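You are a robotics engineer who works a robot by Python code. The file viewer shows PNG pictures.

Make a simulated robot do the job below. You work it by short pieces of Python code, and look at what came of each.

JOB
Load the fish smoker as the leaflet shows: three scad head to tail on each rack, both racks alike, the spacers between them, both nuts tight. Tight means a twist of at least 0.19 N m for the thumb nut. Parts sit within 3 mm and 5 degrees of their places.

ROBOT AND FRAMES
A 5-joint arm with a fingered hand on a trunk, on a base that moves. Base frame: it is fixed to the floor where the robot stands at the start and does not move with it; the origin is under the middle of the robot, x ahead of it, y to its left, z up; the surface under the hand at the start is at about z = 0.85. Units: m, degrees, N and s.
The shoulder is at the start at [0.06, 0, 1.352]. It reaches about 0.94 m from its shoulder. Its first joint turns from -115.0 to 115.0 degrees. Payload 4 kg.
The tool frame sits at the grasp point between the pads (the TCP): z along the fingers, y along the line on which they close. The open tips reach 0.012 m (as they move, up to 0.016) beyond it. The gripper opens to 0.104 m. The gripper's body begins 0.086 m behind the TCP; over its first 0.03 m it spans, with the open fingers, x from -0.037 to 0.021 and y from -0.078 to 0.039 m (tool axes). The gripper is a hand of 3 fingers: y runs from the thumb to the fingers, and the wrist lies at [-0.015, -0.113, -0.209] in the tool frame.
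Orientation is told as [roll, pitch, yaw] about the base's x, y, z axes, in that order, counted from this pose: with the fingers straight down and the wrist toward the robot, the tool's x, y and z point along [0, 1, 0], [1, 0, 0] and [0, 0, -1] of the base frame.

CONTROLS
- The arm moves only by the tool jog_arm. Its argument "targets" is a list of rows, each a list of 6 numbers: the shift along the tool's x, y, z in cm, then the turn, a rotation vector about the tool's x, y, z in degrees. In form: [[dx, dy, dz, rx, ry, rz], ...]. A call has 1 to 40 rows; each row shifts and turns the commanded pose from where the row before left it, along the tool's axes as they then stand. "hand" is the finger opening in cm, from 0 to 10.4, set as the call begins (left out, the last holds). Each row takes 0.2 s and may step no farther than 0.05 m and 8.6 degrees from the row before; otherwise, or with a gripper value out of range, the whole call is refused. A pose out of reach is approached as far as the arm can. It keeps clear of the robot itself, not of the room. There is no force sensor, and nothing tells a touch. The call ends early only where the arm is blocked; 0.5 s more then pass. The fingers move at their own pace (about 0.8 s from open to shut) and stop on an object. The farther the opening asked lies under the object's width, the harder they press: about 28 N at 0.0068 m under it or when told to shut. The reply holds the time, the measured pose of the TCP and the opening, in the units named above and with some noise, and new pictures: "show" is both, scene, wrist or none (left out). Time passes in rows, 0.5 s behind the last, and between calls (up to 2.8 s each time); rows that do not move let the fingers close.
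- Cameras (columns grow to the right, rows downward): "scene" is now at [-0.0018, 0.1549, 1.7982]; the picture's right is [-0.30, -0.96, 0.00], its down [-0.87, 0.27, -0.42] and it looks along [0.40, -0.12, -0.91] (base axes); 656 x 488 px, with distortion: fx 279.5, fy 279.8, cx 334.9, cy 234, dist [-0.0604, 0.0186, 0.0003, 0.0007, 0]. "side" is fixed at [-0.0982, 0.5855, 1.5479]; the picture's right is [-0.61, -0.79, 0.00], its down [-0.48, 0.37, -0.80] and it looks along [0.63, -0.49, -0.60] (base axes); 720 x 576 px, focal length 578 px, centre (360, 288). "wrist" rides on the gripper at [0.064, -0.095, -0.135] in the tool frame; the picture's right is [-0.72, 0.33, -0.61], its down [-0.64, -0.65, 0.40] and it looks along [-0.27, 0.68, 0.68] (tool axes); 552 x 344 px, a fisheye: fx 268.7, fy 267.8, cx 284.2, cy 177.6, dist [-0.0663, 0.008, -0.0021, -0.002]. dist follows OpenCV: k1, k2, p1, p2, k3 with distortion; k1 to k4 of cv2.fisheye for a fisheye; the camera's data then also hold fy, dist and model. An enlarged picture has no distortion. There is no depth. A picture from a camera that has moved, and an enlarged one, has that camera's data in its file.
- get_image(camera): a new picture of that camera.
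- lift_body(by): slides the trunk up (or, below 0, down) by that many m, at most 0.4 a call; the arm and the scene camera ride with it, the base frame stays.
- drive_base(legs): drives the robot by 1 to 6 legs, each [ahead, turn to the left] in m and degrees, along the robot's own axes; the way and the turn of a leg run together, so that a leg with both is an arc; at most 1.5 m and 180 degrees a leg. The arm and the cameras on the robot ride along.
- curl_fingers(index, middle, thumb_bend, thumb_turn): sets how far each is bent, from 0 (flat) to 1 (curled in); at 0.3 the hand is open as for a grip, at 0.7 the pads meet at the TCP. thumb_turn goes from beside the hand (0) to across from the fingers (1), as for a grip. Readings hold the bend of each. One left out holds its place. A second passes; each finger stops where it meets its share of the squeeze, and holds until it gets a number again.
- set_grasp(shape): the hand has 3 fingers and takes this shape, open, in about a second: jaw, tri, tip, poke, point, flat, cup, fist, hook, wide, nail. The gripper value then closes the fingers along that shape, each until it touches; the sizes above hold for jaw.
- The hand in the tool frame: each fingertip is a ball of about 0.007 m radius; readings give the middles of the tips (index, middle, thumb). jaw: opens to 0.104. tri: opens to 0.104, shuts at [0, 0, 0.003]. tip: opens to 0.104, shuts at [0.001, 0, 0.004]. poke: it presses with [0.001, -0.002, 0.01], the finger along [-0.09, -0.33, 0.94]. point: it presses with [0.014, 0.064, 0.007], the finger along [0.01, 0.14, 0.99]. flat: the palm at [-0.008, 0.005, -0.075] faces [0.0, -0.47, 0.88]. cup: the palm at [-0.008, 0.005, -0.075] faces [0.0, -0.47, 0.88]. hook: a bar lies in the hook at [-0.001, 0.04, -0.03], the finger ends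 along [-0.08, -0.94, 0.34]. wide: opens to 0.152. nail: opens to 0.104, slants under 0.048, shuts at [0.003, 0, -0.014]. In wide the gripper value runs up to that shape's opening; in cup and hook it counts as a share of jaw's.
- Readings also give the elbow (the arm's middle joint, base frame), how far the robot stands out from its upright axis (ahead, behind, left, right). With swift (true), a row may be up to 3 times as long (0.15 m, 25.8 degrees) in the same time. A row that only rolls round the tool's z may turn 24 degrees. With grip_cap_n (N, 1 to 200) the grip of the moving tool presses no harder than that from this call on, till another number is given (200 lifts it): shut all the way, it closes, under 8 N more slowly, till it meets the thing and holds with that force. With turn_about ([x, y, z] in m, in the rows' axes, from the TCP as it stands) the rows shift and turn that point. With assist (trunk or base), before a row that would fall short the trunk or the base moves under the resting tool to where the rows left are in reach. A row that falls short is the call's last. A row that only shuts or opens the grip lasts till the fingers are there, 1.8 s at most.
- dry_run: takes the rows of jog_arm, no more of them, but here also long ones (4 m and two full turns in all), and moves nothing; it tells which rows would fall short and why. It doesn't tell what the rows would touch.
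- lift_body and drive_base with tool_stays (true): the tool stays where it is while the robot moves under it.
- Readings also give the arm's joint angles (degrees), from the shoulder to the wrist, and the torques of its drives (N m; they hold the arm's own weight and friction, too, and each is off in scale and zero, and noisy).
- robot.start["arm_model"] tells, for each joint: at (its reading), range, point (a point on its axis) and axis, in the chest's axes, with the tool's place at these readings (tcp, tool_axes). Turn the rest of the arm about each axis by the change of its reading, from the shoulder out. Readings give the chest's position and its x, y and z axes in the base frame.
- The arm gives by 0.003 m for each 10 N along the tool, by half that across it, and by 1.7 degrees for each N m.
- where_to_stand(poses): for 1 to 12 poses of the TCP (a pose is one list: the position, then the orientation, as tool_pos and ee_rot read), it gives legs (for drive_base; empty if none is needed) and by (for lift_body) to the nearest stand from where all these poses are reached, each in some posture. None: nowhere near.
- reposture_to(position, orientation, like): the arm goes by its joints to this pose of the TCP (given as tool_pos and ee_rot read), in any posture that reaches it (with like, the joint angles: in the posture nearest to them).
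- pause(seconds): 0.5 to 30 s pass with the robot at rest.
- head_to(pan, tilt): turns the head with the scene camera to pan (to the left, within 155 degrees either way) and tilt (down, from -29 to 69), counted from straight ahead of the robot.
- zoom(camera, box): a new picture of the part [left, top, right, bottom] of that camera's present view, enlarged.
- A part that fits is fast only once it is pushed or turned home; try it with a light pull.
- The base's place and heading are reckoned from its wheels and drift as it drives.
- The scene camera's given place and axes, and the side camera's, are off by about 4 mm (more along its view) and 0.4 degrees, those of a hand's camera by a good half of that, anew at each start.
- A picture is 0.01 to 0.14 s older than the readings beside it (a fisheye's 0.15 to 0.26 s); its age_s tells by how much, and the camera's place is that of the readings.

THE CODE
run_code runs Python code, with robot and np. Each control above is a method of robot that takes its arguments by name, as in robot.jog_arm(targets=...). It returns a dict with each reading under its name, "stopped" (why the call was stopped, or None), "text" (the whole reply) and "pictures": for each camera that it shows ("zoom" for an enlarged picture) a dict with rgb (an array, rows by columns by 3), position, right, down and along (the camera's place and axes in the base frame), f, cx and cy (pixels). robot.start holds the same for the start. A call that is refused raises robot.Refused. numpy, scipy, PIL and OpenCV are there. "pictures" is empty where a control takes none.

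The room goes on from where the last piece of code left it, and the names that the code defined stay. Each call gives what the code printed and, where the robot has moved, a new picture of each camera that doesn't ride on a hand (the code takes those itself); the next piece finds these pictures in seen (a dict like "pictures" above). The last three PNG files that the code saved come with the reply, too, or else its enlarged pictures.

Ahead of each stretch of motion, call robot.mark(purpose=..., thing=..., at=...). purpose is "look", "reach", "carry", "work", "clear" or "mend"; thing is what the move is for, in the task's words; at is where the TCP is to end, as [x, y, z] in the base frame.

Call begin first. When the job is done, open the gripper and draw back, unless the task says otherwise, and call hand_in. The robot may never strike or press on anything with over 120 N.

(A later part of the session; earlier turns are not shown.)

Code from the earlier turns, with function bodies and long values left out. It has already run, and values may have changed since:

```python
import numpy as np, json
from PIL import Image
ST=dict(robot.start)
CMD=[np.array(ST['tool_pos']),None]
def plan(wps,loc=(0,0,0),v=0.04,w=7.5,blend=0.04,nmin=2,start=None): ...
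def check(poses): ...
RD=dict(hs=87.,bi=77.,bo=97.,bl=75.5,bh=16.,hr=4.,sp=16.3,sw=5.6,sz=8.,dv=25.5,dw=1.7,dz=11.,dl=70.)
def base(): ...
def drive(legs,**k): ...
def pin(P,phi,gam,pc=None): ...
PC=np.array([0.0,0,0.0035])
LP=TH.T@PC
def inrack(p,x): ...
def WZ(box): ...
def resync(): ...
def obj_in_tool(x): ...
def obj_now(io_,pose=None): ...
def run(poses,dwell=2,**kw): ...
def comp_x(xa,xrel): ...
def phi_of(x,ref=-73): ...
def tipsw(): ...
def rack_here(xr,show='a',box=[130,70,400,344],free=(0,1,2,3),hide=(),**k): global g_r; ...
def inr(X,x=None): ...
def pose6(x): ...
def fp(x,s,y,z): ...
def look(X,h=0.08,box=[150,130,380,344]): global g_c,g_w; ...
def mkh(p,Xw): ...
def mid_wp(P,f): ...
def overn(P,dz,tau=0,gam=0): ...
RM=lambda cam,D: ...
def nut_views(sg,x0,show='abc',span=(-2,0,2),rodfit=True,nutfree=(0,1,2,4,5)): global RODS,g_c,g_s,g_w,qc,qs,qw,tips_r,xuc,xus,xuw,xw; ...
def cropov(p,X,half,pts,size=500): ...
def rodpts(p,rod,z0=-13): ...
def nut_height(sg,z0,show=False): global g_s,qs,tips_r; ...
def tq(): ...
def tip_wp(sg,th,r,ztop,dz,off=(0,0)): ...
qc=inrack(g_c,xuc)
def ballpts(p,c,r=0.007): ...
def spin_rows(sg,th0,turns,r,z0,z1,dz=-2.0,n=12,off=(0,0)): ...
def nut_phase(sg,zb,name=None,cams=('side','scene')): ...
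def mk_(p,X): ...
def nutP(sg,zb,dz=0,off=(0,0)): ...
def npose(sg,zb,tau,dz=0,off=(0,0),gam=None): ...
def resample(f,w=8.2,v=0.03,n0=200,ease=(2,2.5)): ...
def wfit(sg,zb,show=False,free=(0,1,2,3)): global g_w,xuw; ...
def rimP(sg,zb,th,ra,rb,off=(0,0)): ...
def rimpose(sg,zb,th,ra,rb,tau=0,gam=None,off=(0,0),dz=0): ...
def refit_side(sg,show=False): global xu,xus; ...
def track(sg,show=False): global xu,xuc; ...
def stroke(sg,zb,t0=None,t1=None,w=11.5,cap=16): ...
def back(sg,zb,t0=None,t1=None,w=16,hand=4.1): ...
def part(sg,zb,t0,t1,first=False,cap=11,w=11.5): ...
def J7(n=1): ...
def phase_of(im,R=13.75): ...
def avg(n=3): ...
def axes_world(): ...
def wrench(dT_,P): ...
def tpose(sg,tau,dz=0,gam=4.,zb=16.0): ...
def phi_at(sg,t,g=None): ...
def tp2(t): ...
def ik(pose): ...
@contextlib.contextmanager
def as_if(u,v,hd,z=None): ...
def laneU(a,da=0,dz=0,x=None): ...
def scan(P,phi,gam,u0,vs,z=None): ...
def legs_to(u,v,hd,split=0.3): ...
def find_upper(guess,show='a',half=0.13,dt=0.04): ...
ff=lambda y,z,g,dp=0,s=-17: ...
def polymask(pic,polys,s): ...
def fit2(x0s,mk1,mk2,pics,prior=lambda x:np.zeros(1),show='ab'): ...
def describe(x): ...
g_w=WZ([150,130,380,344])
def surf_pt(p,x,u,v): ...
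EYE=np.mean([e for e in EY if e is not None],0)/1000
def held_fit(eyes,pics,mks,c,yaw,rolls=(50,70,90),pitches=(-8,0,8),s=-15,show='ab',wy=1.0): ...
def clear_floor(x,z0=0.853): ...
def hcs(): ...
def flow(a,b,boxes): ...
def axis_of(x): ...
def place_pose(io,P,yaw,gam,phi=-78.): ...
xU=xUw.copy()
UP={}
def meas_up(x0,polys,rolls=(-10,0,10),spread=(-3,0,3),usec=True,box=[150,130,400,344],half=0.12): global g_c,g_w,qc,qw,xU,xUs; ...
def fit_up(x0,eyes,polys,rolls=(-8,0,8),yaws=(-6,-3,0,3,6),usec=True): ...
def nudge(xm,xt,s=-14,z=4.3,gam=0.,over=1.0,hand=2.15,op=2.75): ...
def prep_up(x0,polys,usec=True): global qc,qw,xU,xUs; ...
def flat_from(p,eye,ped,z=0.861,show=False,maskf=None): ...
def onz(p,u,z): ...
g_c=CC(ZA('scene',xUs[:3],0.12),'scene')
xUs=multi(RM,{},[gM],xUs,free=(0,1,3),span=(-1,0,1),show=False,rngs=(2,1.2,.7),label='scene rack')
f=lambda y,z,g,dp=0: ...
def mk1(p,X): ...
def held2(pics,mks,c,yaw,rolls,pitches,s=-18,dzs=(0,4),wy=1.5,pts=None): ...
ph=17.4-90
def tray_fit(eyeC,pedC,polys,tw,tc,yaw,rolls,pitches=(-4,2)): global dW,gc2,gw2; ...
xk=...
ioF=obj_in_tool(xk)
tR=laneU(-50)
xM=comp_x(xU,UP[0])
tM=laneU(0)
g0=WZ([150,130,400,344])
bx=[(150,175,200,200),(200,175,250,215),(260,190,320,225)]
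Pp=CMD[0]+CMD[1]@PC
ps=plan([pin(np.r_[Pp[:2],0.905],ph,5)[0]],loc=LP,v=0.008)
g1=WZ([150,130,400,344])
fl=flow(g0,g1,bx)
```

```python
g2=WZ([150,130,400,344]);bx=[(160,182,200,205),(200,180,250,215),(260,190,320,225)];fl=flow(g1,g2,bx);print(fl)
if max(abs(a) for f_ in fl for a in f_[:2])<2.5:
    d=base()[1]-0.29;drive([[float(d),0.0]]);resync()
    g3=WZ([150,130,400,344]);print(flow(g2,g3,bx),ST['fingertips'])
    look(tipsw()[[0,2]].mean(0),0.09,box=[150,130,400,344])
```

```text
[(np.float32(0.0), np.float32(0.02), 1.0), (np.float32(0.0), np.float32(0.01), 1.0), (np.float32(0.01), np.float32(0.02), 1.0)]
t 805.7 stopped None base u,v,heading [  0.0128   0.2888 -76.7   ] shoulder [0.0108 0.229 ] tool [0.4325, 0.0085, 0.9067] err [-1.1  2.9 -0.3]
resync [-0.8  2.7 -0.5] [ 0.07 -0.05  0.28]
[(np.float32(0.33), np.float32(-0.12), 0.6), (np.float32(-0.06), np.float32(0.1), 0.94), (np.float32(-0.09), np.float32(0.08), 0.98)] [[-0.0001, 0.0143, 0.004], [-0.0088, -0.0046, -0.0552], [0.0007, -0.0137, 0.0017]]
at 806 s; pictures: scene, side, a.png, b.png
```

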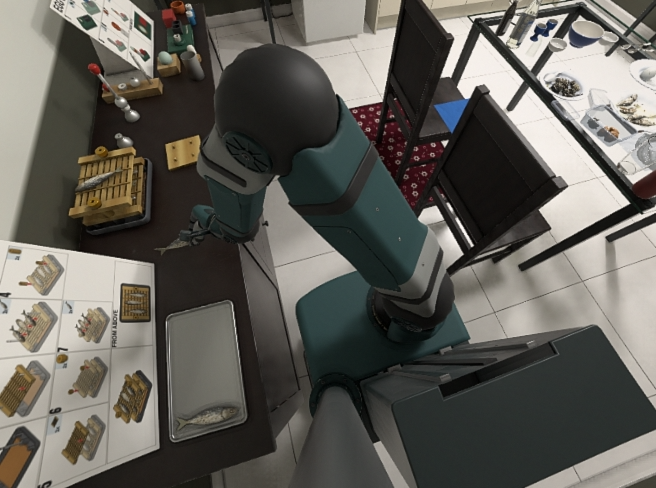

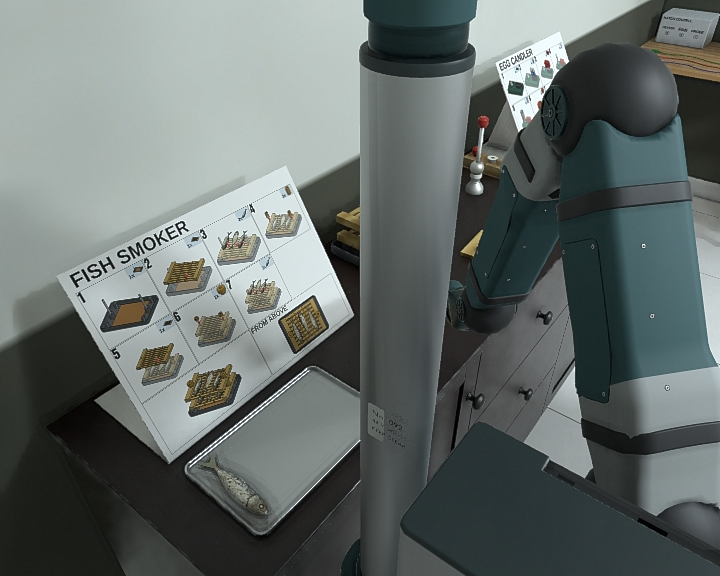

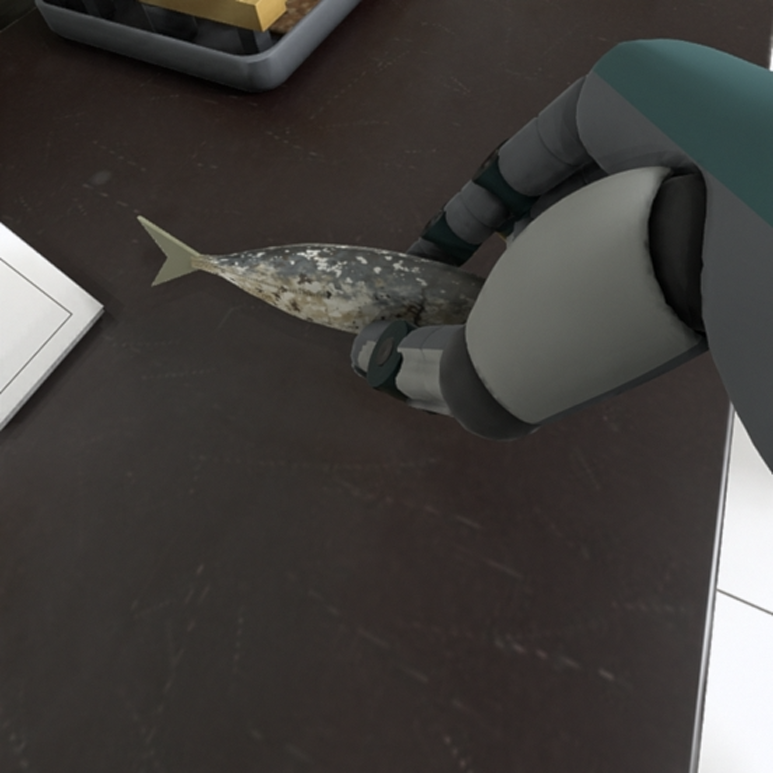

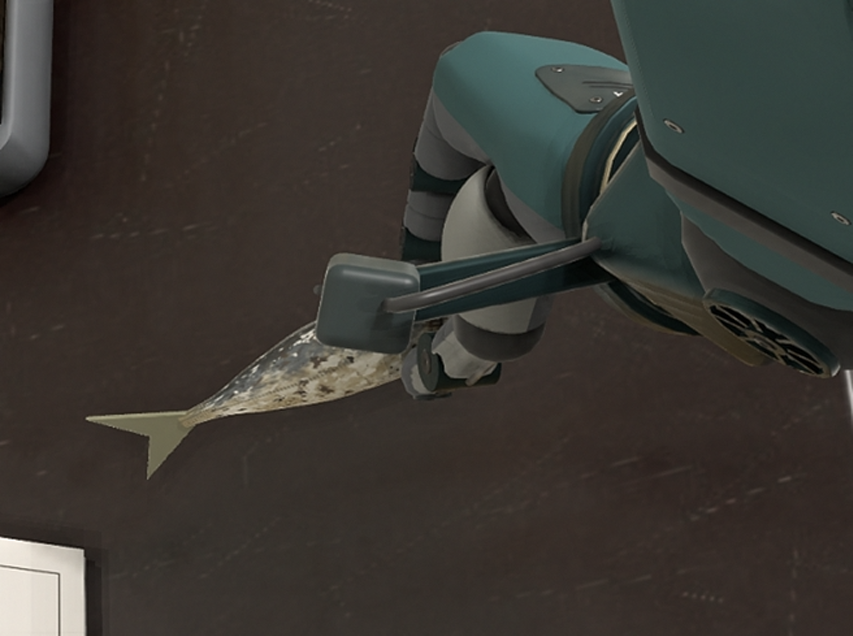

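```python
dW=np.zeros(3)
off=(xU-xUs)[:3].copy();print(off)
xUs=find_upper(xUs,show='c');xU=xUs+np.r_[off,0,0,0];print(xUs)
gc2=dict(g_c);gc2['position']=g_c['position']+np.array([-0.0016,-0.0015,0])
mkc=polymask(g_c,[[[312,250],[312,355],[395,355],[400,405],[560,390],[853,380],[853,0],[400,0],[400,250]]],1.3)
c=tipsw()[[0,2]].mean(0)
pts=[(g_w,(66.3,-12.9,0),np.array([138,216])/1.4),(g_w,(66.3,12.9,0),np.array([152,286])/1.4),(gc2,(66.3,-12.9,0),np.array([85,418])/1.3),(gc2,(66.3,12.9,0),np.array([148,480])/1.3)]
xk=held2([g_w,gc2],[mkh,mkc],c,18,(-60,-75),(4,10),s=-24,pts=pts,wy=0.7);ioF=obj_in_tool(xk)
tR=laneU(-50)
for g in(8,5,2,0,-2): print(g,place_pose(ioF,fp(xU,-38,0,19),tR[3],g)[1])
```

```text
[-0.0042 -0.0005 -0.0002]
upper c 2234 [   0.6967   -0.1707    0.9253 -259.0488    0.       -0.    ] n [277] med 0.22 score 152 {}
[   0.6967   -0.1707    0.9253 -259.0488    0.       -0.    ]
75 [  0.4603   0.0168   0.9052  22.8071 -60.6514  11.3165]
74 [  0.4603   0.0168   0.9052  22.7936 -60.6149  11.3064]
74 [  0.4603   0.0168   0.9052  22.7899 -60.6193  11.3048]
74 [  0.4603   0.0168   0.9052  22.7899 -60.6193  11.3048]
74 [  0.4603   0.0168   0.9052  22.79   -60.6193  11.3049]
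 [  0.4603   0.0168   0.9052  22.8082 -60.6433  11.3105] n [73, 64] med 0.20 score 74
axis yaw 17.3 pitch(tail up) -9.3 roll -61.3 tips [[-25.3, -13.9, -7.2], [-27.1, 13.8, -2.7]]
8 {'phi': np.float64(-79.4), 'tau': 40.6, 'pitch': np.float64(-10.4), 'roll': np.float64(-58.2), 'reach': np.float64(0.671)}
5 {'phi': np.float64(-78.7), 'tau': 42.8, 'pitch': np.float64(-8.2), 'roll': np.float64(-61.3), 'reach': np.float64(0.662)}
2 {'phi': np.float64(-78.2), 'tau': 45.1, 'pitch': np.float64(-5.9), 'roll': np.float64(-64.3), 'reach': np.float64(0.653)}
0 {'phi': np.float64(-78.0), 'tau': 46.6, 'pitch': np.float64(-4.3), 'roll': np.float64(-66.3), 'reach': np.float64(0.647)}
-2 {'phi': np.float64(-77.9), 'tau': 48.3, 'pitch': np.float64(-2.6), 'roll': np.float64(-68.2), 'reach': np.float64(0.642)}
at 806 s; pictures: c.png, a.png, b.png
```

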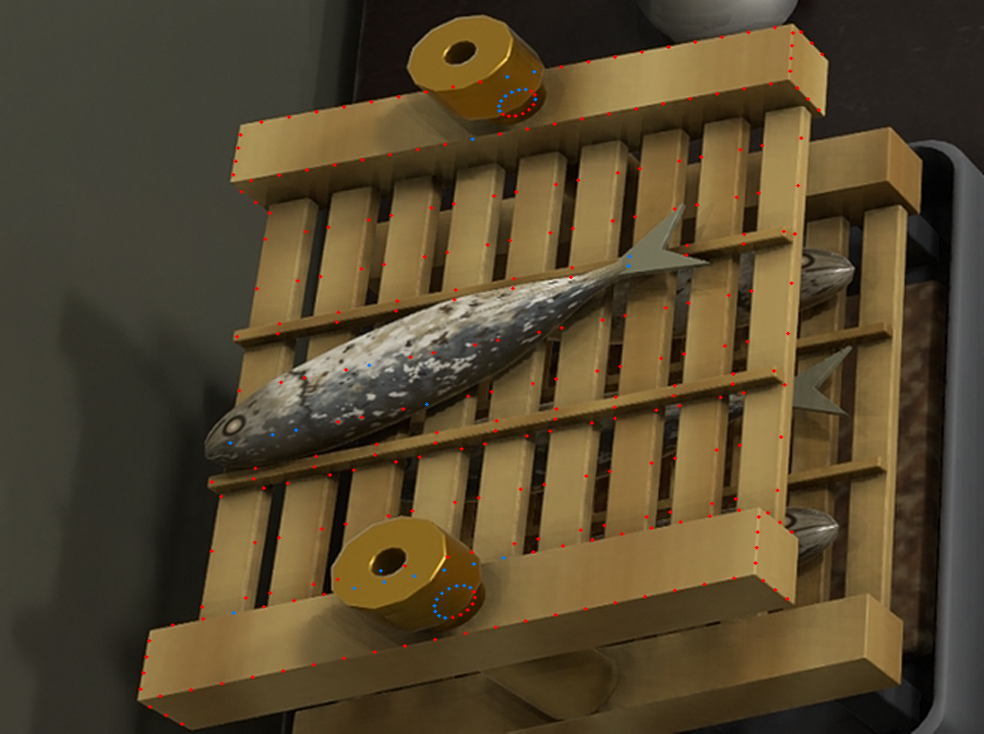

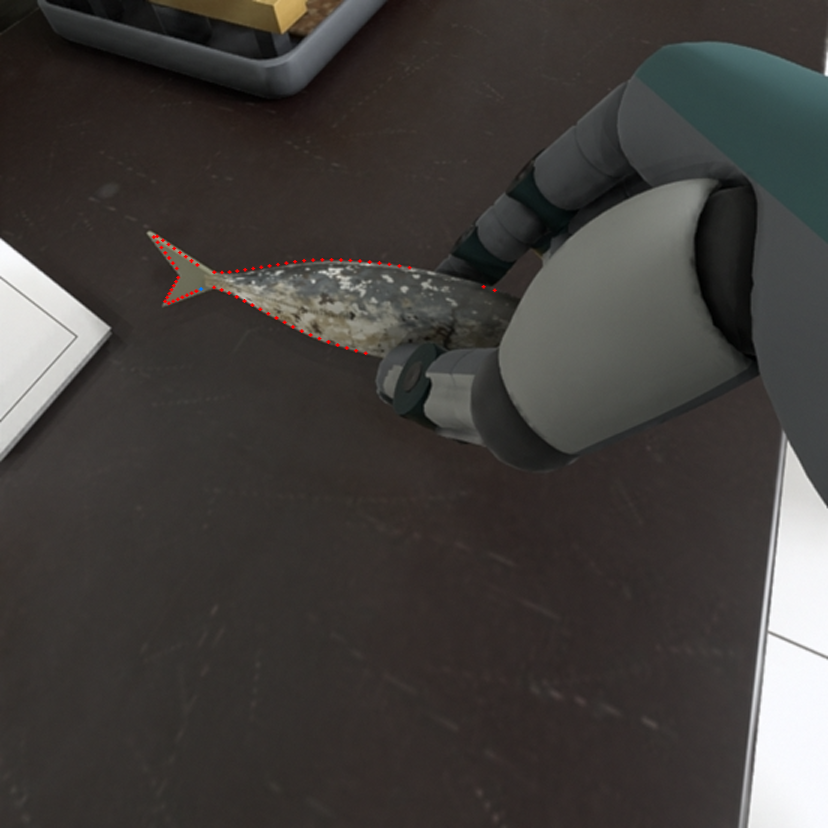

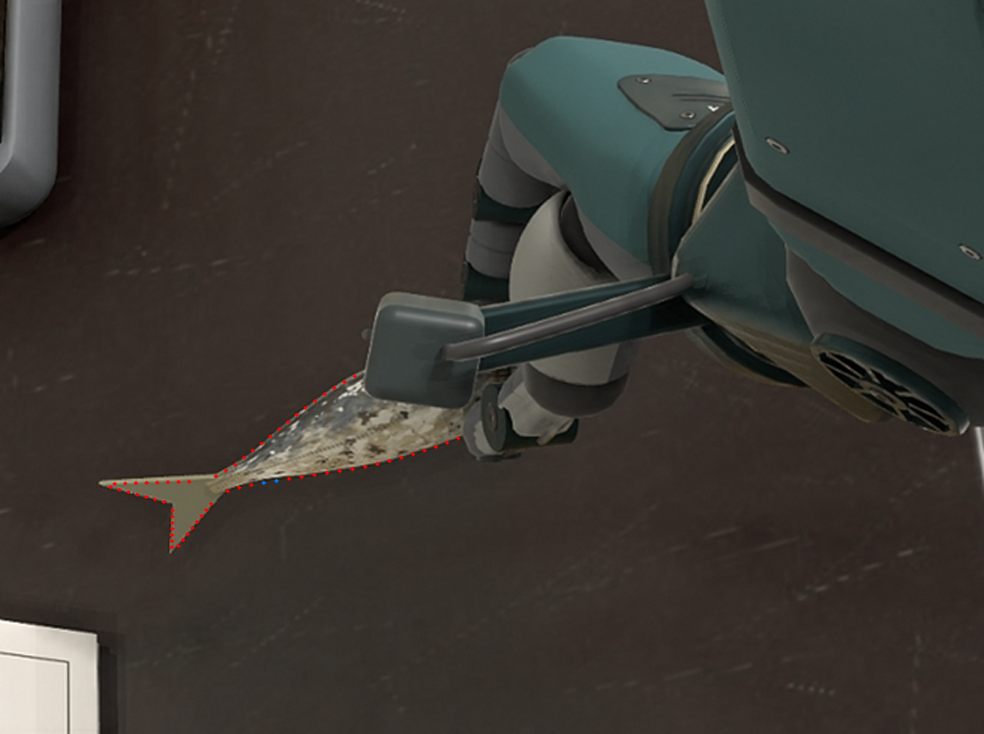

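```python
wH=place_pose(ioF,fp(xU,-48,0,45),tR[3],1)[0]
w1=place_pose(ioF,fp(xU,10,175,68),tR[3],2)[0];w2=place_pose(ioF,fp(xU,-45,45,64),tR[3],1)[0]
ps=plan([w1,w2,wH],loc=LP,v=0.025,blend=0.05);check(ps)
Pm=np.array([[s,y,0] for s,y in[(-65,0),(-15,13),(66,13)]])/1e3
for p in ps:
    x=obj_now(ioF,p);t,R=pose6(x);print(inr(Pm@R.T+t,xU).tolist())
```

```text
n 19 reach 0.356..0.658 roll [-60. -60.] az [-29. -34.]
[[213.1, 255.3, -5.3], [224.1, 208.9, -25.0], [232.4, 129.5, -38.7]]
[[195.8, 253.8, 2.8], [206.3, 207.5, -17.7], [213.6, 128.2, -32.5]]
[[174.3, 251.8, 12.8], [183.9, 205.8, -8.5], [190.2, 126.7, -24.7]]
[[152.7, 249.9, 22.8], [161.7, 204.1, 0.7], [166.9, 125.1, -16.8]]
[[131.0, 247.9, 32.7], [139.4, 202.3, 9.9], [143.7, 123.7, -8.9]]
[[109.3, 246.0, 42.7], [117.1, 200.6, 19.1], [120.5, 122.2, -0.8]]
[[87.6, 244.0, 52.6], [94.9, 198.9, 28.3], [97.4, 120.7, 7.3]]
[[65.9, 242.0, 62.4], [72.6, 197.2, 37.6], [74.4, 119.3, 15.5]]
[[44.1, 239.3, 72.1], [50.4, 194.8, 46.7], [51.5, 117.1, 23.7]]
[[23.1, 231.1, 79.6], [29.0, 186.6, 54.1], [29.5, 109.0, 30.9]]
[[5.3, 216.1, 83.6], [10.9, 171.3, 58.4], [11.1, 93.5, 35.9]]
[[-7.5, 196.1, 83.6], [-1.9, 150.9, 59.2], [-2.0, 72.7, 38.2]]
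[[-17.0, 174.3, 81.5], [-11.5, 128.6, 58.2], [-11.5, 49.9, 38.9]]
[[-26.3, 152.5, 79.4], [-20.9, 106.2, 57.1], [-20.9, 27.1, 39.6]]
[[-35.2, 130.5, 76.6], [-29.7, 83.7, 55.3], [-29.8, 4.2, 39.7]]
[[-42.6, 108.2, 71.9], [-37.2, 60.9, 51.8], [-37.2, -18.9, 38.3]]
[[-46.5, 86.2, 63.2], [-41.1, 38.3, 44.6], [-41.1, -42.0, 33.4]]
[[-47.5, 71.8, 55.6], [-42.1, 23.5, 38.1], [-42.1, -56.9, 28.7]]
[[-48.0, 64.6, 51.9], [-42.6, 16.2, 34.8], [-42.6, -64.4, 26.3]]
at 806 s; pictures: none, as the robot has not moved
```

```python
r=run(ps,dwell=2)
g5=WZ([150,130,400,344]);print(flow(g3,g5,bx),ST['fingertips'])
xf=obj_now(ioF)
xU=rack_here(xU,hide=[xf,comp_x(xU,UP[0])],zs=(-1,1),show='c');print((xU-xUs)[:3]*1000)
look(tipsw()[[0,2]].mean(0),0.1,box=[150,130,400,344])
```

```text
t 810.2 stopped None pos [ 0.6736 -0.2239  0.9693] err mm [ 0.2  0.1 -0.4] deg [-0.08 -0.13  0.08] q [-42.3  63.7  50.8  10.4  59.7] chest [-0.0606, 0.2824, 1.1048]
[(np.float32(1.25), np.float32(2.64), 0.75), (np.float32(-1.07), np.float32(2.11), 0.9), (np.float32(-2.32), np.float32(1.07), 0.95)] [[0.0005, 0.0138, 0.0029], [-0.0089, -0.0023, -0.0546], [0.0007, -0.0137, 0.0017]]
rack 903 [   0.6932   -0.1709    0.9251 -258.9928    0.       -0.    ] n [102] med 0.11 score 69 {}
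[-3.5096 -0.1878 -0.1898]
at 810 s; pictures: scene, side, c.png, a.png, b.png
```

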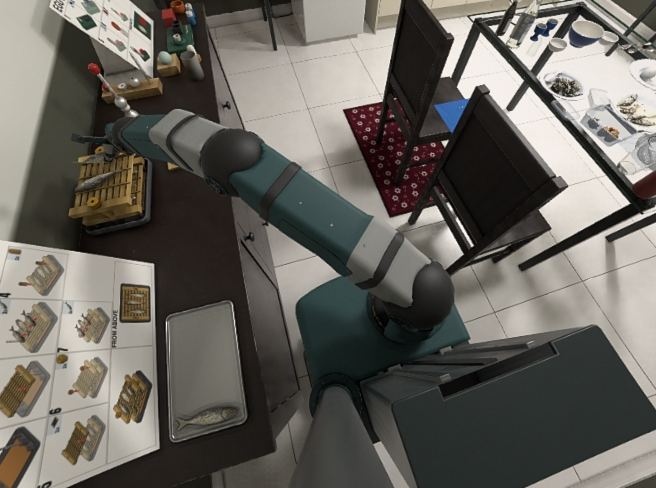

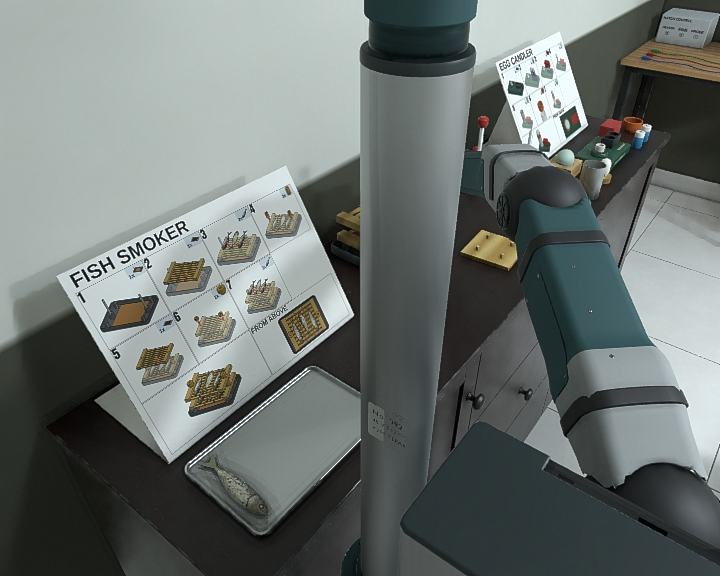

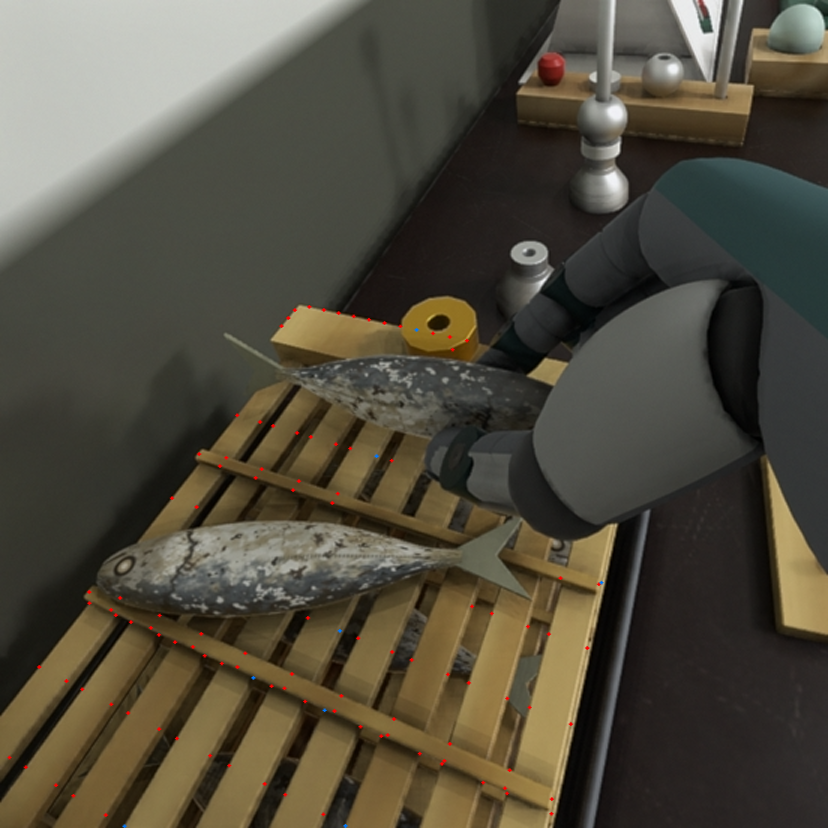

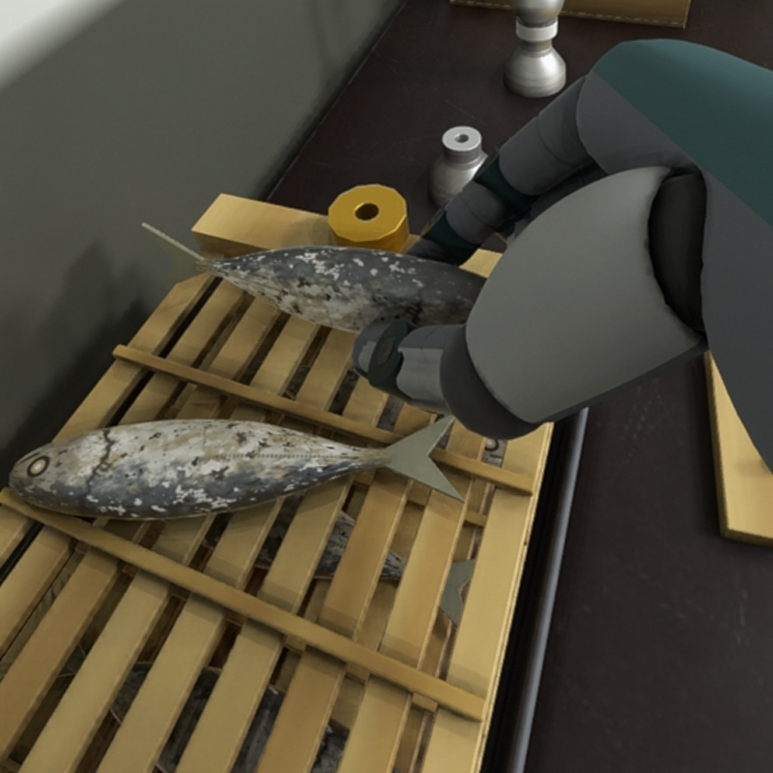

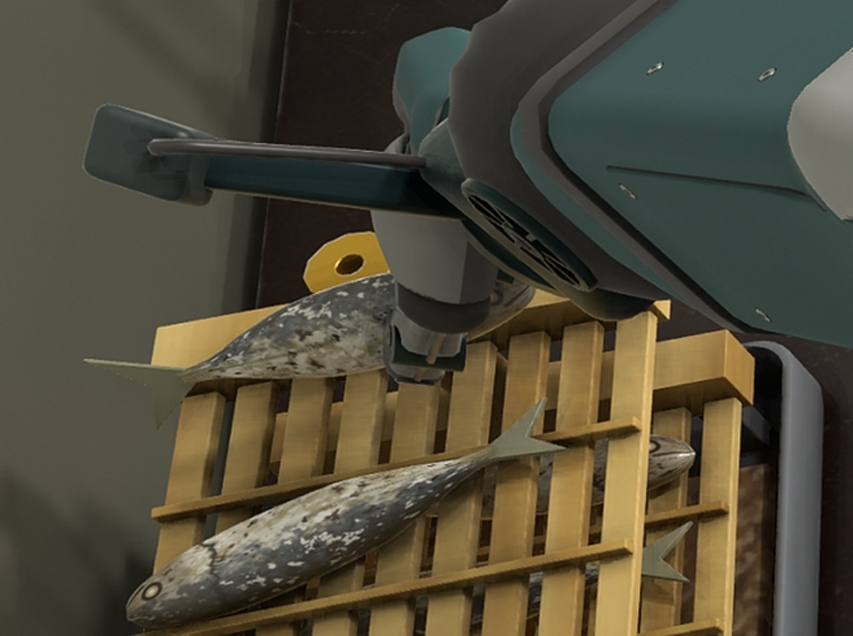

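```python
gc2=dict(g_c);gc2['position']=g_c['position']+(xU-xUs)[:3]
mkc=polymask(g_c,[[[370,0],[370,240],[388,290],[380,385],[470,385],[495,290],[530,280],[620,320],[853,360],[853,0]]],1.3)
c=tipsw()[[0,2]].mean(0)
pts=[(g_w,(66.3,-12.9,0),np.array([142,223])/1.4),(gc2,(66.3,-12.9,0),np.array([83,360])/1.3),(gc2,(66.3,12.9,0),np.array([157,429])/1.3)]
xk=held2([g_w,gc2],[mkh,mkc],c,12,(-70,-85),(4,10),s=-24,pts=pts,wy=0.7);ioF=obj_in_tool(xk)
print(inr(xk[:3],xU),inr(tipsw(),xU))
qw=inrack(g_w,xU);xm=flat_from(qw,np.array([38,466])/1.4,np.array([388,458])/1.4,z=0.014,show='c');print(UP[0])
for g in(8,5,2,0,-2): print(g,place_pose(ioF,fp(xU,-38,0,19),tR[3],g)[1])
```

```text
71 [  0.6985  -0.2185   0.9698  16.1117 -70.8852   7.1611]
71 [  0.6987  -0.2185   0.9697  16.0322 -71.015    7.2961]
71 [  0.6986  -0.2185   0.9698  16.052  -71.0175   7.2725]
70 [  0.6987  -0.2185   0.9697  16.0377 -70.899    7.3481]
70 [  0.6987  -0.2185   0.9697  16.0487 -70.9235   7.3333]
 [  0.6987  -0.2185   0.9697  16.0165 -71.0031   7.3738] n [56, 75] med 0.18 score 71
axis yaw 12.0 pitch(tail up) -5.6 roll -71.3 tips [[-23.2, -13.9, -4.2], [-24.0, 13.6, -2.8]]
[-47.8   3.6  44.6] [[-62.1  26.9  42.7]
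 [-47.4  74.4  77.1]
 [-34.6  28.1  44.2]]
fish 731 [ -0.0025  -0.0096   0.014  110.3774   0.       0.    ] n [110] med 0.25 score 57 {}
[ -0.0043  -0.0103   0.014  109.5378   0.       0.    ]
8 {'phi': np.float64(-80.2), 'tau': 42.4, 'pitch': np.float64(-8.0), 'roll': np.float64(-64.2), 'reach': np.float64(0.669)}
5 {'phi': np.float64(-79.5), 'tau': 44.9, 'pitch': np.float64(-5.6), 'roll': np.float64(-67.3), 'reach': np.float64(0.659)}
2 {'phi': np.float64(-79.1), 'tau': 47.5, 'pitch': np.float64(-3.0), 'roll': np.float64(-70.3), 'reach': np.float64(0.65)}
0 {'phi': np.float64(-79.0), 'tau': 49.4, 'pitch': np.float64(-1.1), 'roll': np.float64(-72.3), 'reach': np.float64(0.645)}
-2 {'phi': np.float64(-79.1), 'tau': 51.4, 'pitch': np.float64(0.9), 'roll': np.float64(-74.3), 'reach': np.float64(0.64)}
at 810 s; pictures: a.png, b.png, c.png
```

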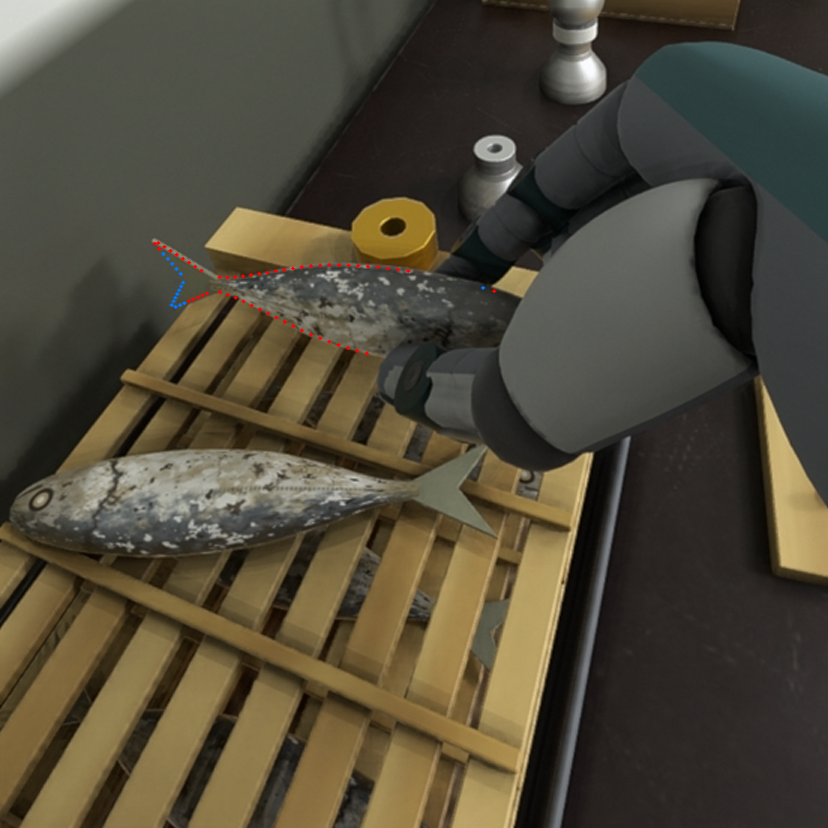

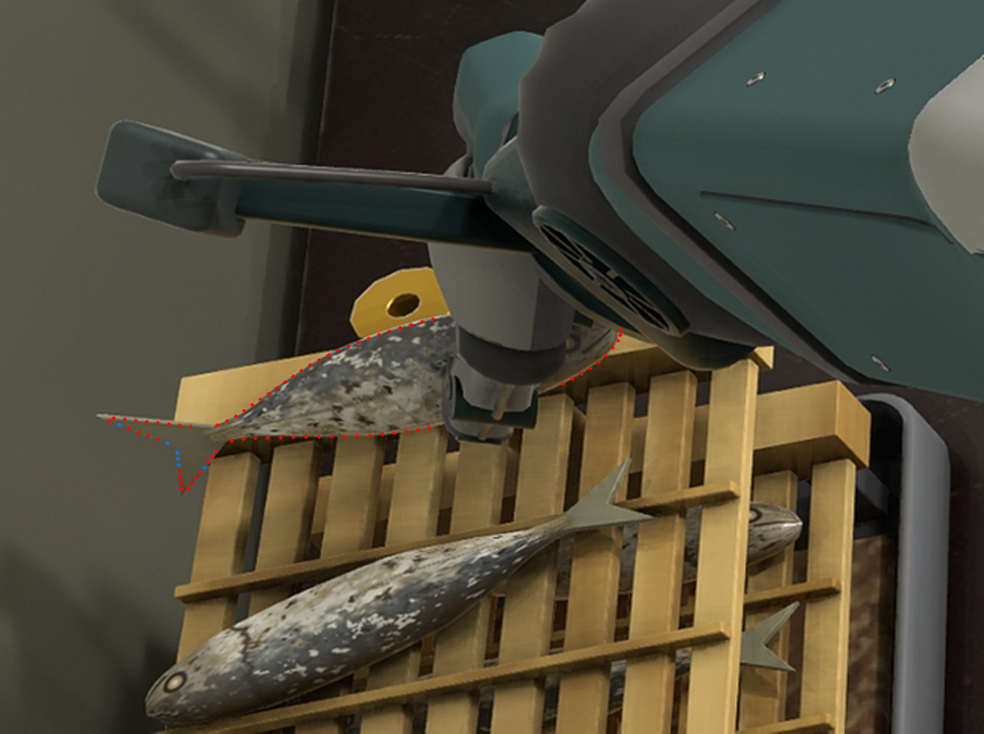

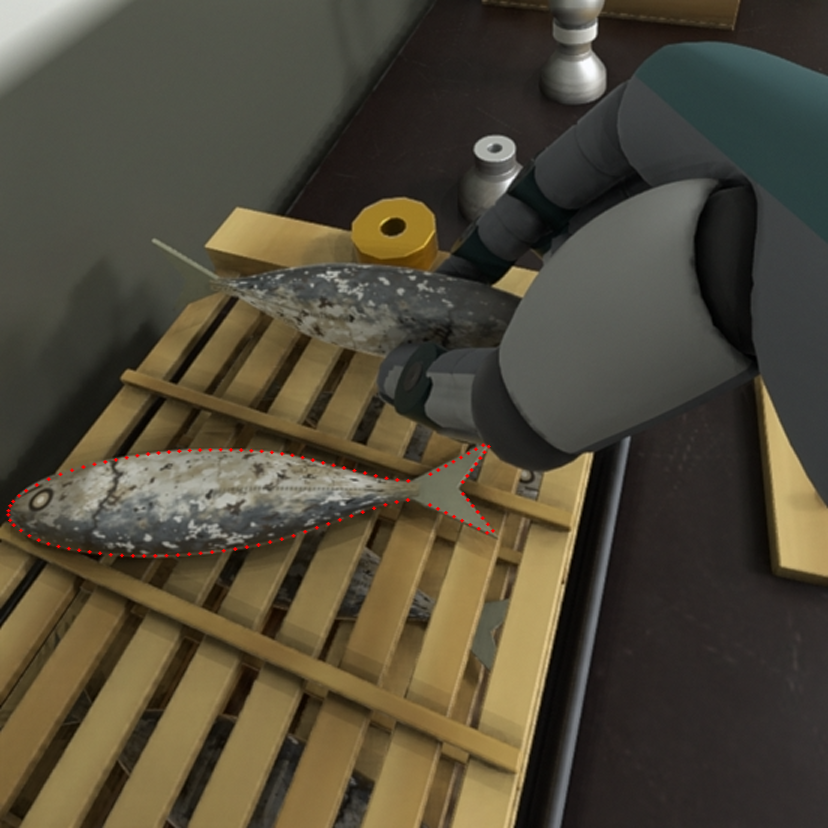

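```python
UP[0]=xm.copy()
wa=place_pose(ioF,fp(xU,-49.5,0,21),tR[3],2)[0];wb,inf=place_pose(ioF,fp(xU,-38.5,0,19.5),tR[3],2)
ps=plan([wa,wb],loc=LP,v=0.006,blend=0.003);check(ps);print(inr(ps[-1][0]+np.array(ST['fingertips'])@ps[-1][1].T,xU))
run(ps,dwell=1);gA=WZ([150,130,400,344]);print(ST['fingertips'])
phR=phi_of(tR);bq=inr(CMD[0]+CMD[1]@PC,xU);print(bq)
robot.mark(purpose='carry',thing='scad for the right lane of the upper rack',at=[float(a) for a in fp(xU,-49,bq[1],24.5)])
ps=plan([pin(fp(xU,-43,bq[1],20),phR,2)[0]],loc=LP,v=0.003);run(ps,dwell=0,hand=2.1);gB=WZ([150,130,400,344])
ps=plan([pin(fp(xU,-49,bq[1],24.8),phR,1)[0]],loc=LP,v=0.004);run(ps,dwell=3,hand=2.9);print(inr(tipsw(),xU))
Image.fromarray(np.hstack([gA['rgb'],gB['rgb']])).save('c.png')
look(tipsw()[[0,2]].mean(0),0.11,box=[150,130,400,344])
```

```text
n 8 reach 0.651..0.659 roll [-60. -63.] az [-34. -34.]
[[-52.3  23.4  16.2]
 [-37.2  72.1  48.7]
 [-24.8  24.1  18.2]]
t 812.5 stopped None pos [ 0.6739 -0.2149  0.9444] err mm [-1.2 -1.3  1. ] deg [ 0.2   0.02 -0.08] q [-42.9  64.7  54.1   5.5  63. ] chest [-0.0612, 0.2827, 1.1048]
[[0.001, 0.013, 0.0039], [-0.008, -0.0029, -0.0561], [0.0021, -0.014, 0.0033]]
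[-38.5  23.3  16. ]
t 813.9 stopped None pos [ 0.6762 -0.2195  0.9473] err mm [ 0.2 -1.4 -0.2] deg [ 0.03 -0.15 -0.06] q [-42.6  65.   52.7   6.7  62.3] chest [-0.0606, 0.2824, 1.1048]
t 815.5 stopped None pos [ 0.6757 -0.2242  0.9523] err mm [-1.5 -0.3  0.1] deg [ 0.3   0.02 -0.15] q [-42.4  65.5  51.5   6.8  62. ] chest [-0.0605, 0.2824, 1.1048]
[[-71.3  22.6  24.4]
 [-45.4  67.2  53.8]
 [-26.5  23.9  25.9]]
at 816 s; pictures: scene, side, c.png, a.png, b.png
```

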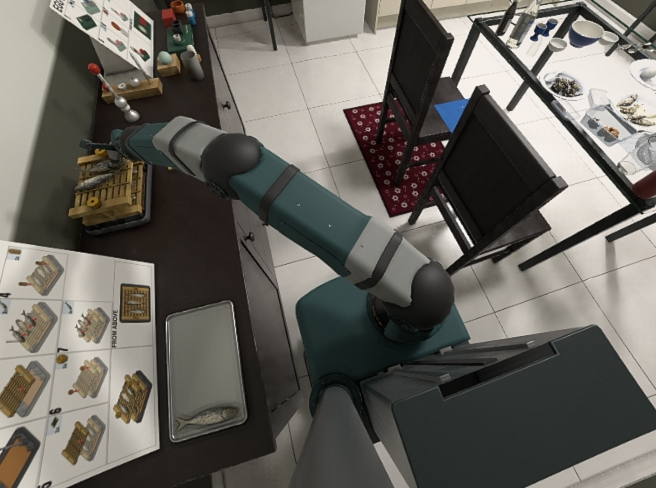

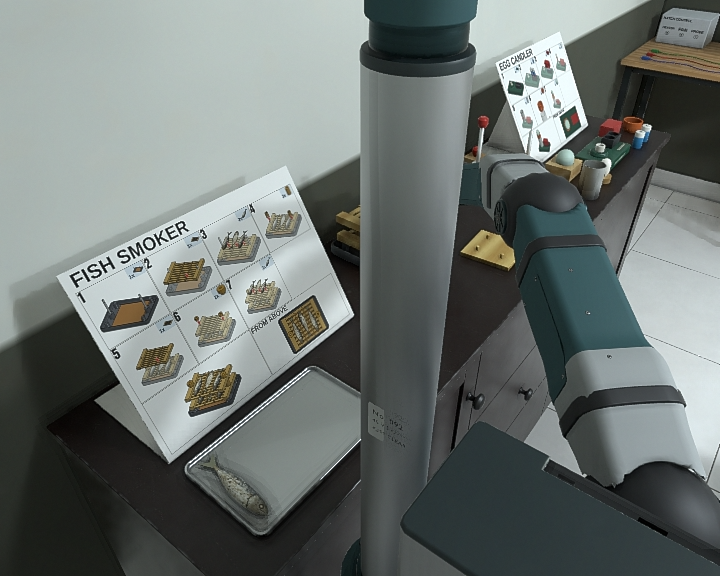

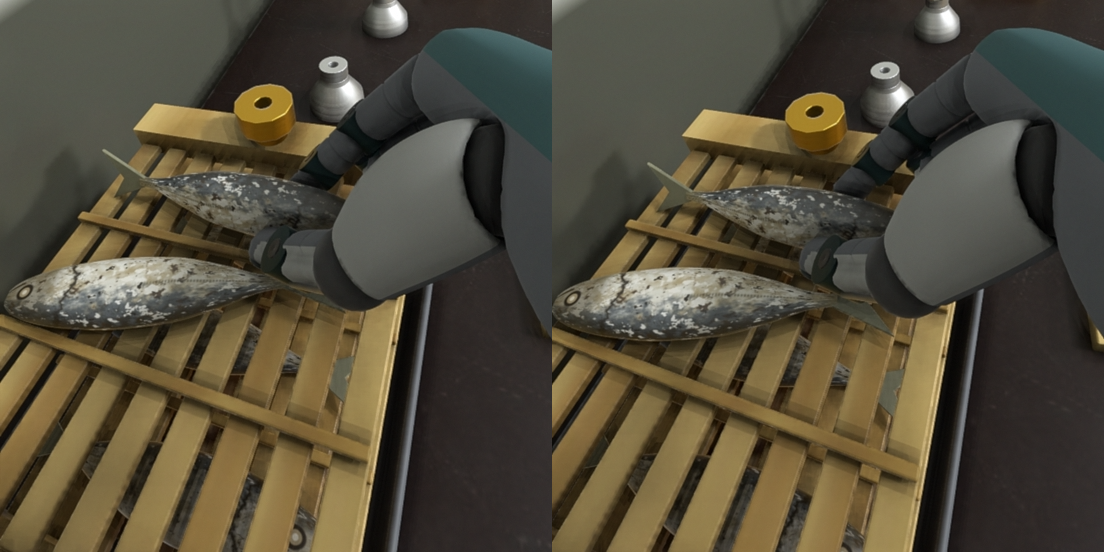

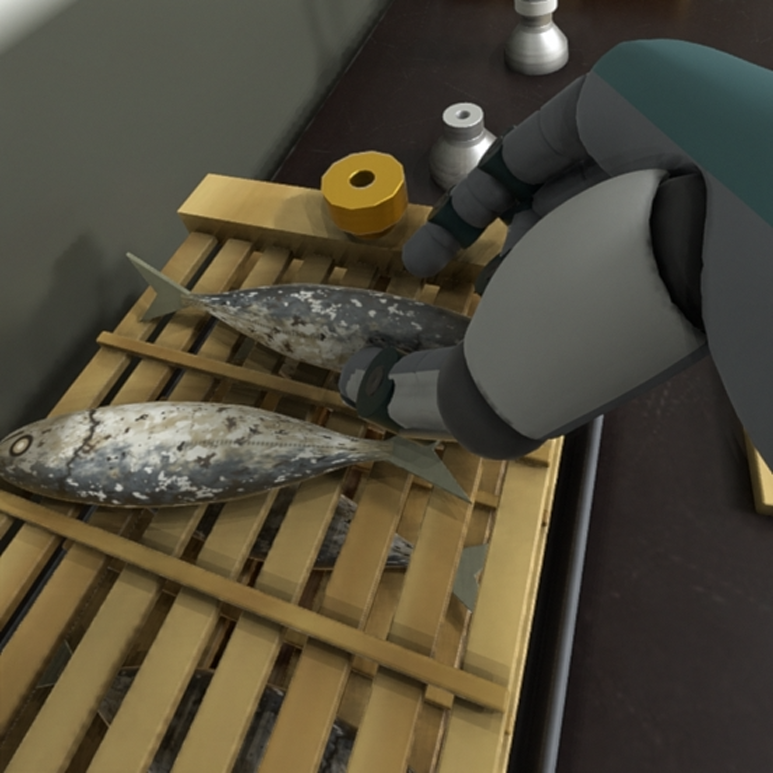

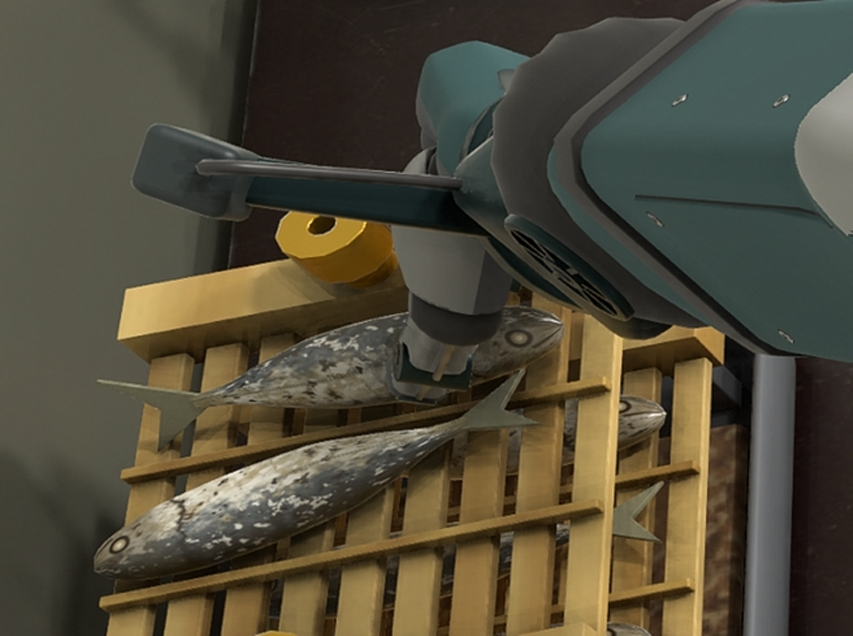

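```python
polys=[[[130,120],[250,150],[400,155],[415,40],[853,0],[853,360],[740,355],[690,335],[620,335],[520,290],[500,340],[475,355],[472,400],[390,405],[398,330],[408,290],[392,235],[240,222],[130,195]]]
xr2=np.array([-0.039,0,0.019,-90,-70,0])
prep_up(xr2,polys)
t_,R_=pose6(xU);mw=lambda p,X:mkh(g_w,X@R_.T+t_);mc=polymask(qc,polys,1.3)
pts=[(qw,(66.3,-12.9,0),np.array([127,253])/1.4),(qw,(66.3,12.9,0),np.array([140,322])/1.4),(qc,(66.3,-12.9,0),np.array([96,380])/1.3),(qc,(66.3,12.9,0),np.array([161,450])/1.3),(qc,EYE*1000,np.array([518,338])/1.3)]
x2=held2([qw,qc],[mw,mc],np.array([-0.039,0.024,0.019]),-90,(-55,-70,-85),(0,),s=-24,pts=pts,wy=20);print(x2*[1e3,1e3,1e3,1,1,1])
xm=flat_from(qc,np.array([119,545])/1.3,np.array([458,424])/1.3,z=0.014,show='c',maskf=mc);print([np.round(1000*fp(xm,s,y,0),1) for s,y in[(-66,0),(66,13),(66,-13)]])
print(inr(tipsw(),xU),RD)
```

```text
rack 953 [   0.6942   -0.1708    0.9259 -258.3819    0.       -0.    ] n [112] med 0.14 score 71 {}
scene rack 912 [   0.6975   -0.1709    0.9253 -258.7613    0.       -0.    ] n [123] med 0.24 score 60 {}
95 [ -0.0396   0.0009   0.0199 -89.0274 -68.7801   0.9023]
95 [ -0.0396   0.0009   0.0199 -89.0273 -68.7801   0.9023]
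95 [ -0.0396   0.0009   0.0199 -89.0194 -68.7745   0.9013]
95 [ -0.0396   0.0009   0.0199 -89.0183 -68.7729   0.9011]
95 [ -0.0396   0.0009   0.0199 -89.0376 -68.7937   0.907 ]
 [ -0.0396   0.0008   0.0199 -89.0483 -68.7974   0.8979] n [77, 88] med 0.18 score 96
axis yaw -89.5 pitch(tail up) -0.7 roll -68.8 tips [[240.7, 722.2, 932.6], [196.9, 712.7, 933.5]]
[-39.622    0.8404  19.9034 -89.0483 -68.7974   0.8979]
fish 688 [ -0.0028  -0.0103   0.014  105.3182   0.       0.    ] n [105] med 0.22 score 58 {}
[array([ 14.7, -74. ,  14. ]), array([-32.7,  49.9,  14. ]), array([-7.7, 56.8, 14. ])]
[[-70.9  24.4  23.6]
 [-44.5  68.7  53. ]
 [-26.1  25.1  25.1]] {'hs': 87.0, 'bi': 76.0, 'bo': 98.0, 'bl': 76.0, 'bh': 16.0, 'hr': 5.0, 'sp': 17.0, 'sw': 5.45, 'sz': 6.0, 'dv': 25.0, 'dw': 1.75, 'dz': 9.8, 'dl': 73.0}
at 816 s; pictures: a.png, b.png, c.png
```

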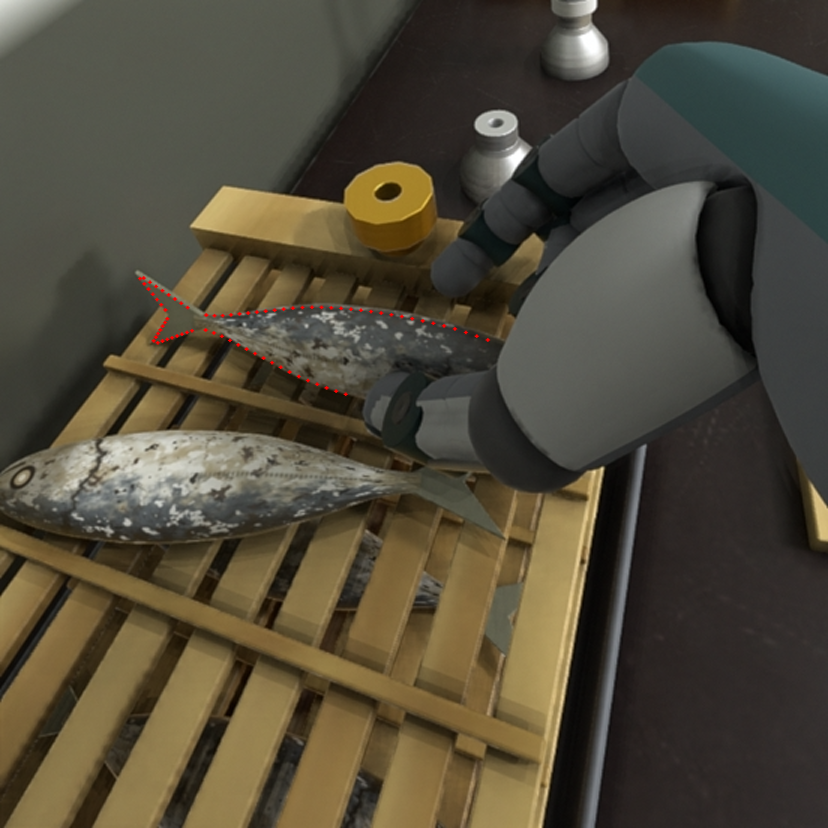

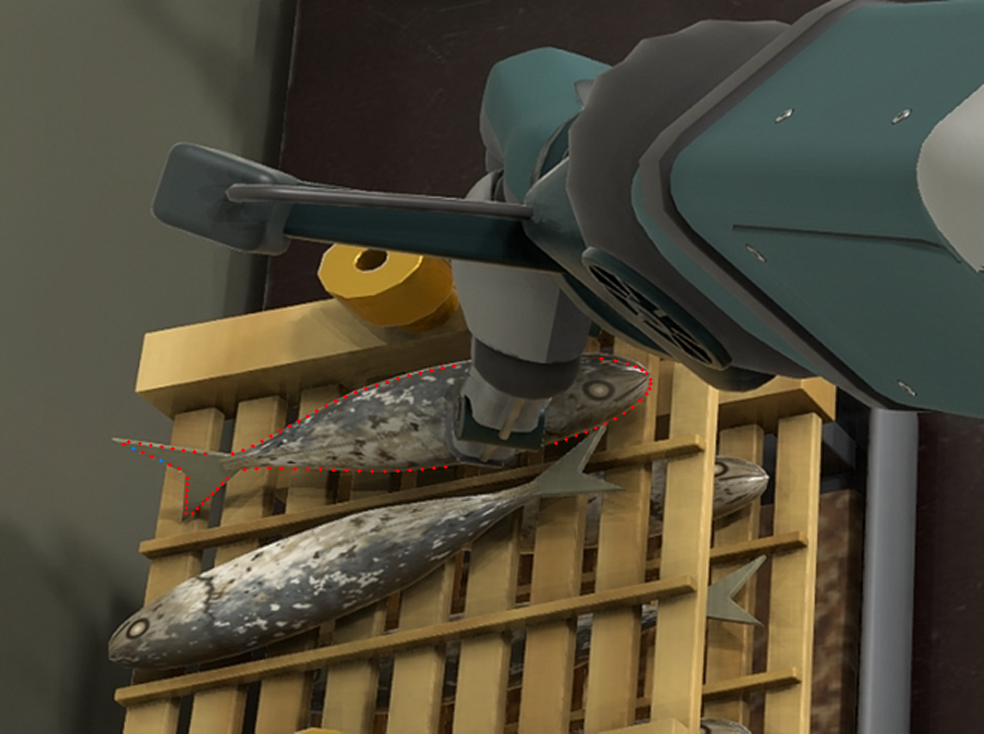

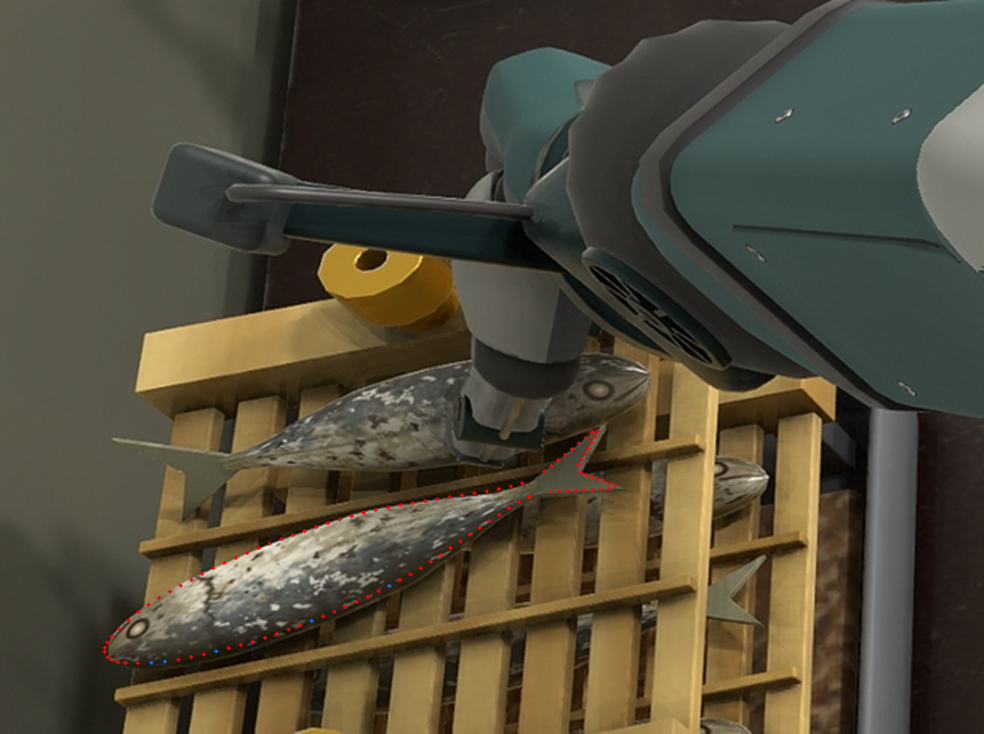

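```python
UP[0]=xm.copy()
bq=inr(CMD[0]+CMD[1]@PC,xU);print(bq)
robot.mark(purpose='work',thing='scad in the right lane of the upper rack',at=[float(a) for a in fp(xU,-57,bq[1],26.5)])
ps=plan([pin(fp(xU,-50,bq[1],26.5),phR,0)[0],pin(fp(xU,-56.5,bq[1],26.5),phR,0)[0]],loc=LP,v=0.002,blend=0.001);run(ps,dwell=3);print(inr(tipsw(),xU))
look(tipsw()[[0,2]].mean(0),0.11,box=[150,130,400,344])
```

```text
[-48.6  24.8  24. ]
t 817.6 stopped None pos [ 0.6791 -0.2318  0.954 ] err mm [ 0.4 -0.2 -0.7] deg [ 0.28 -0.4  -0.25] q [-42.1  66.3  50.    6.3  61.5] chest [-0.0605, 0.2823, 1.1048]
[[-78.8  24.4  26.5]
 [-51.9  68.8  55.3]
 [-34.   25.1  27.2]]
at 818 s; pictures: scene, side, a.png, b.png
```

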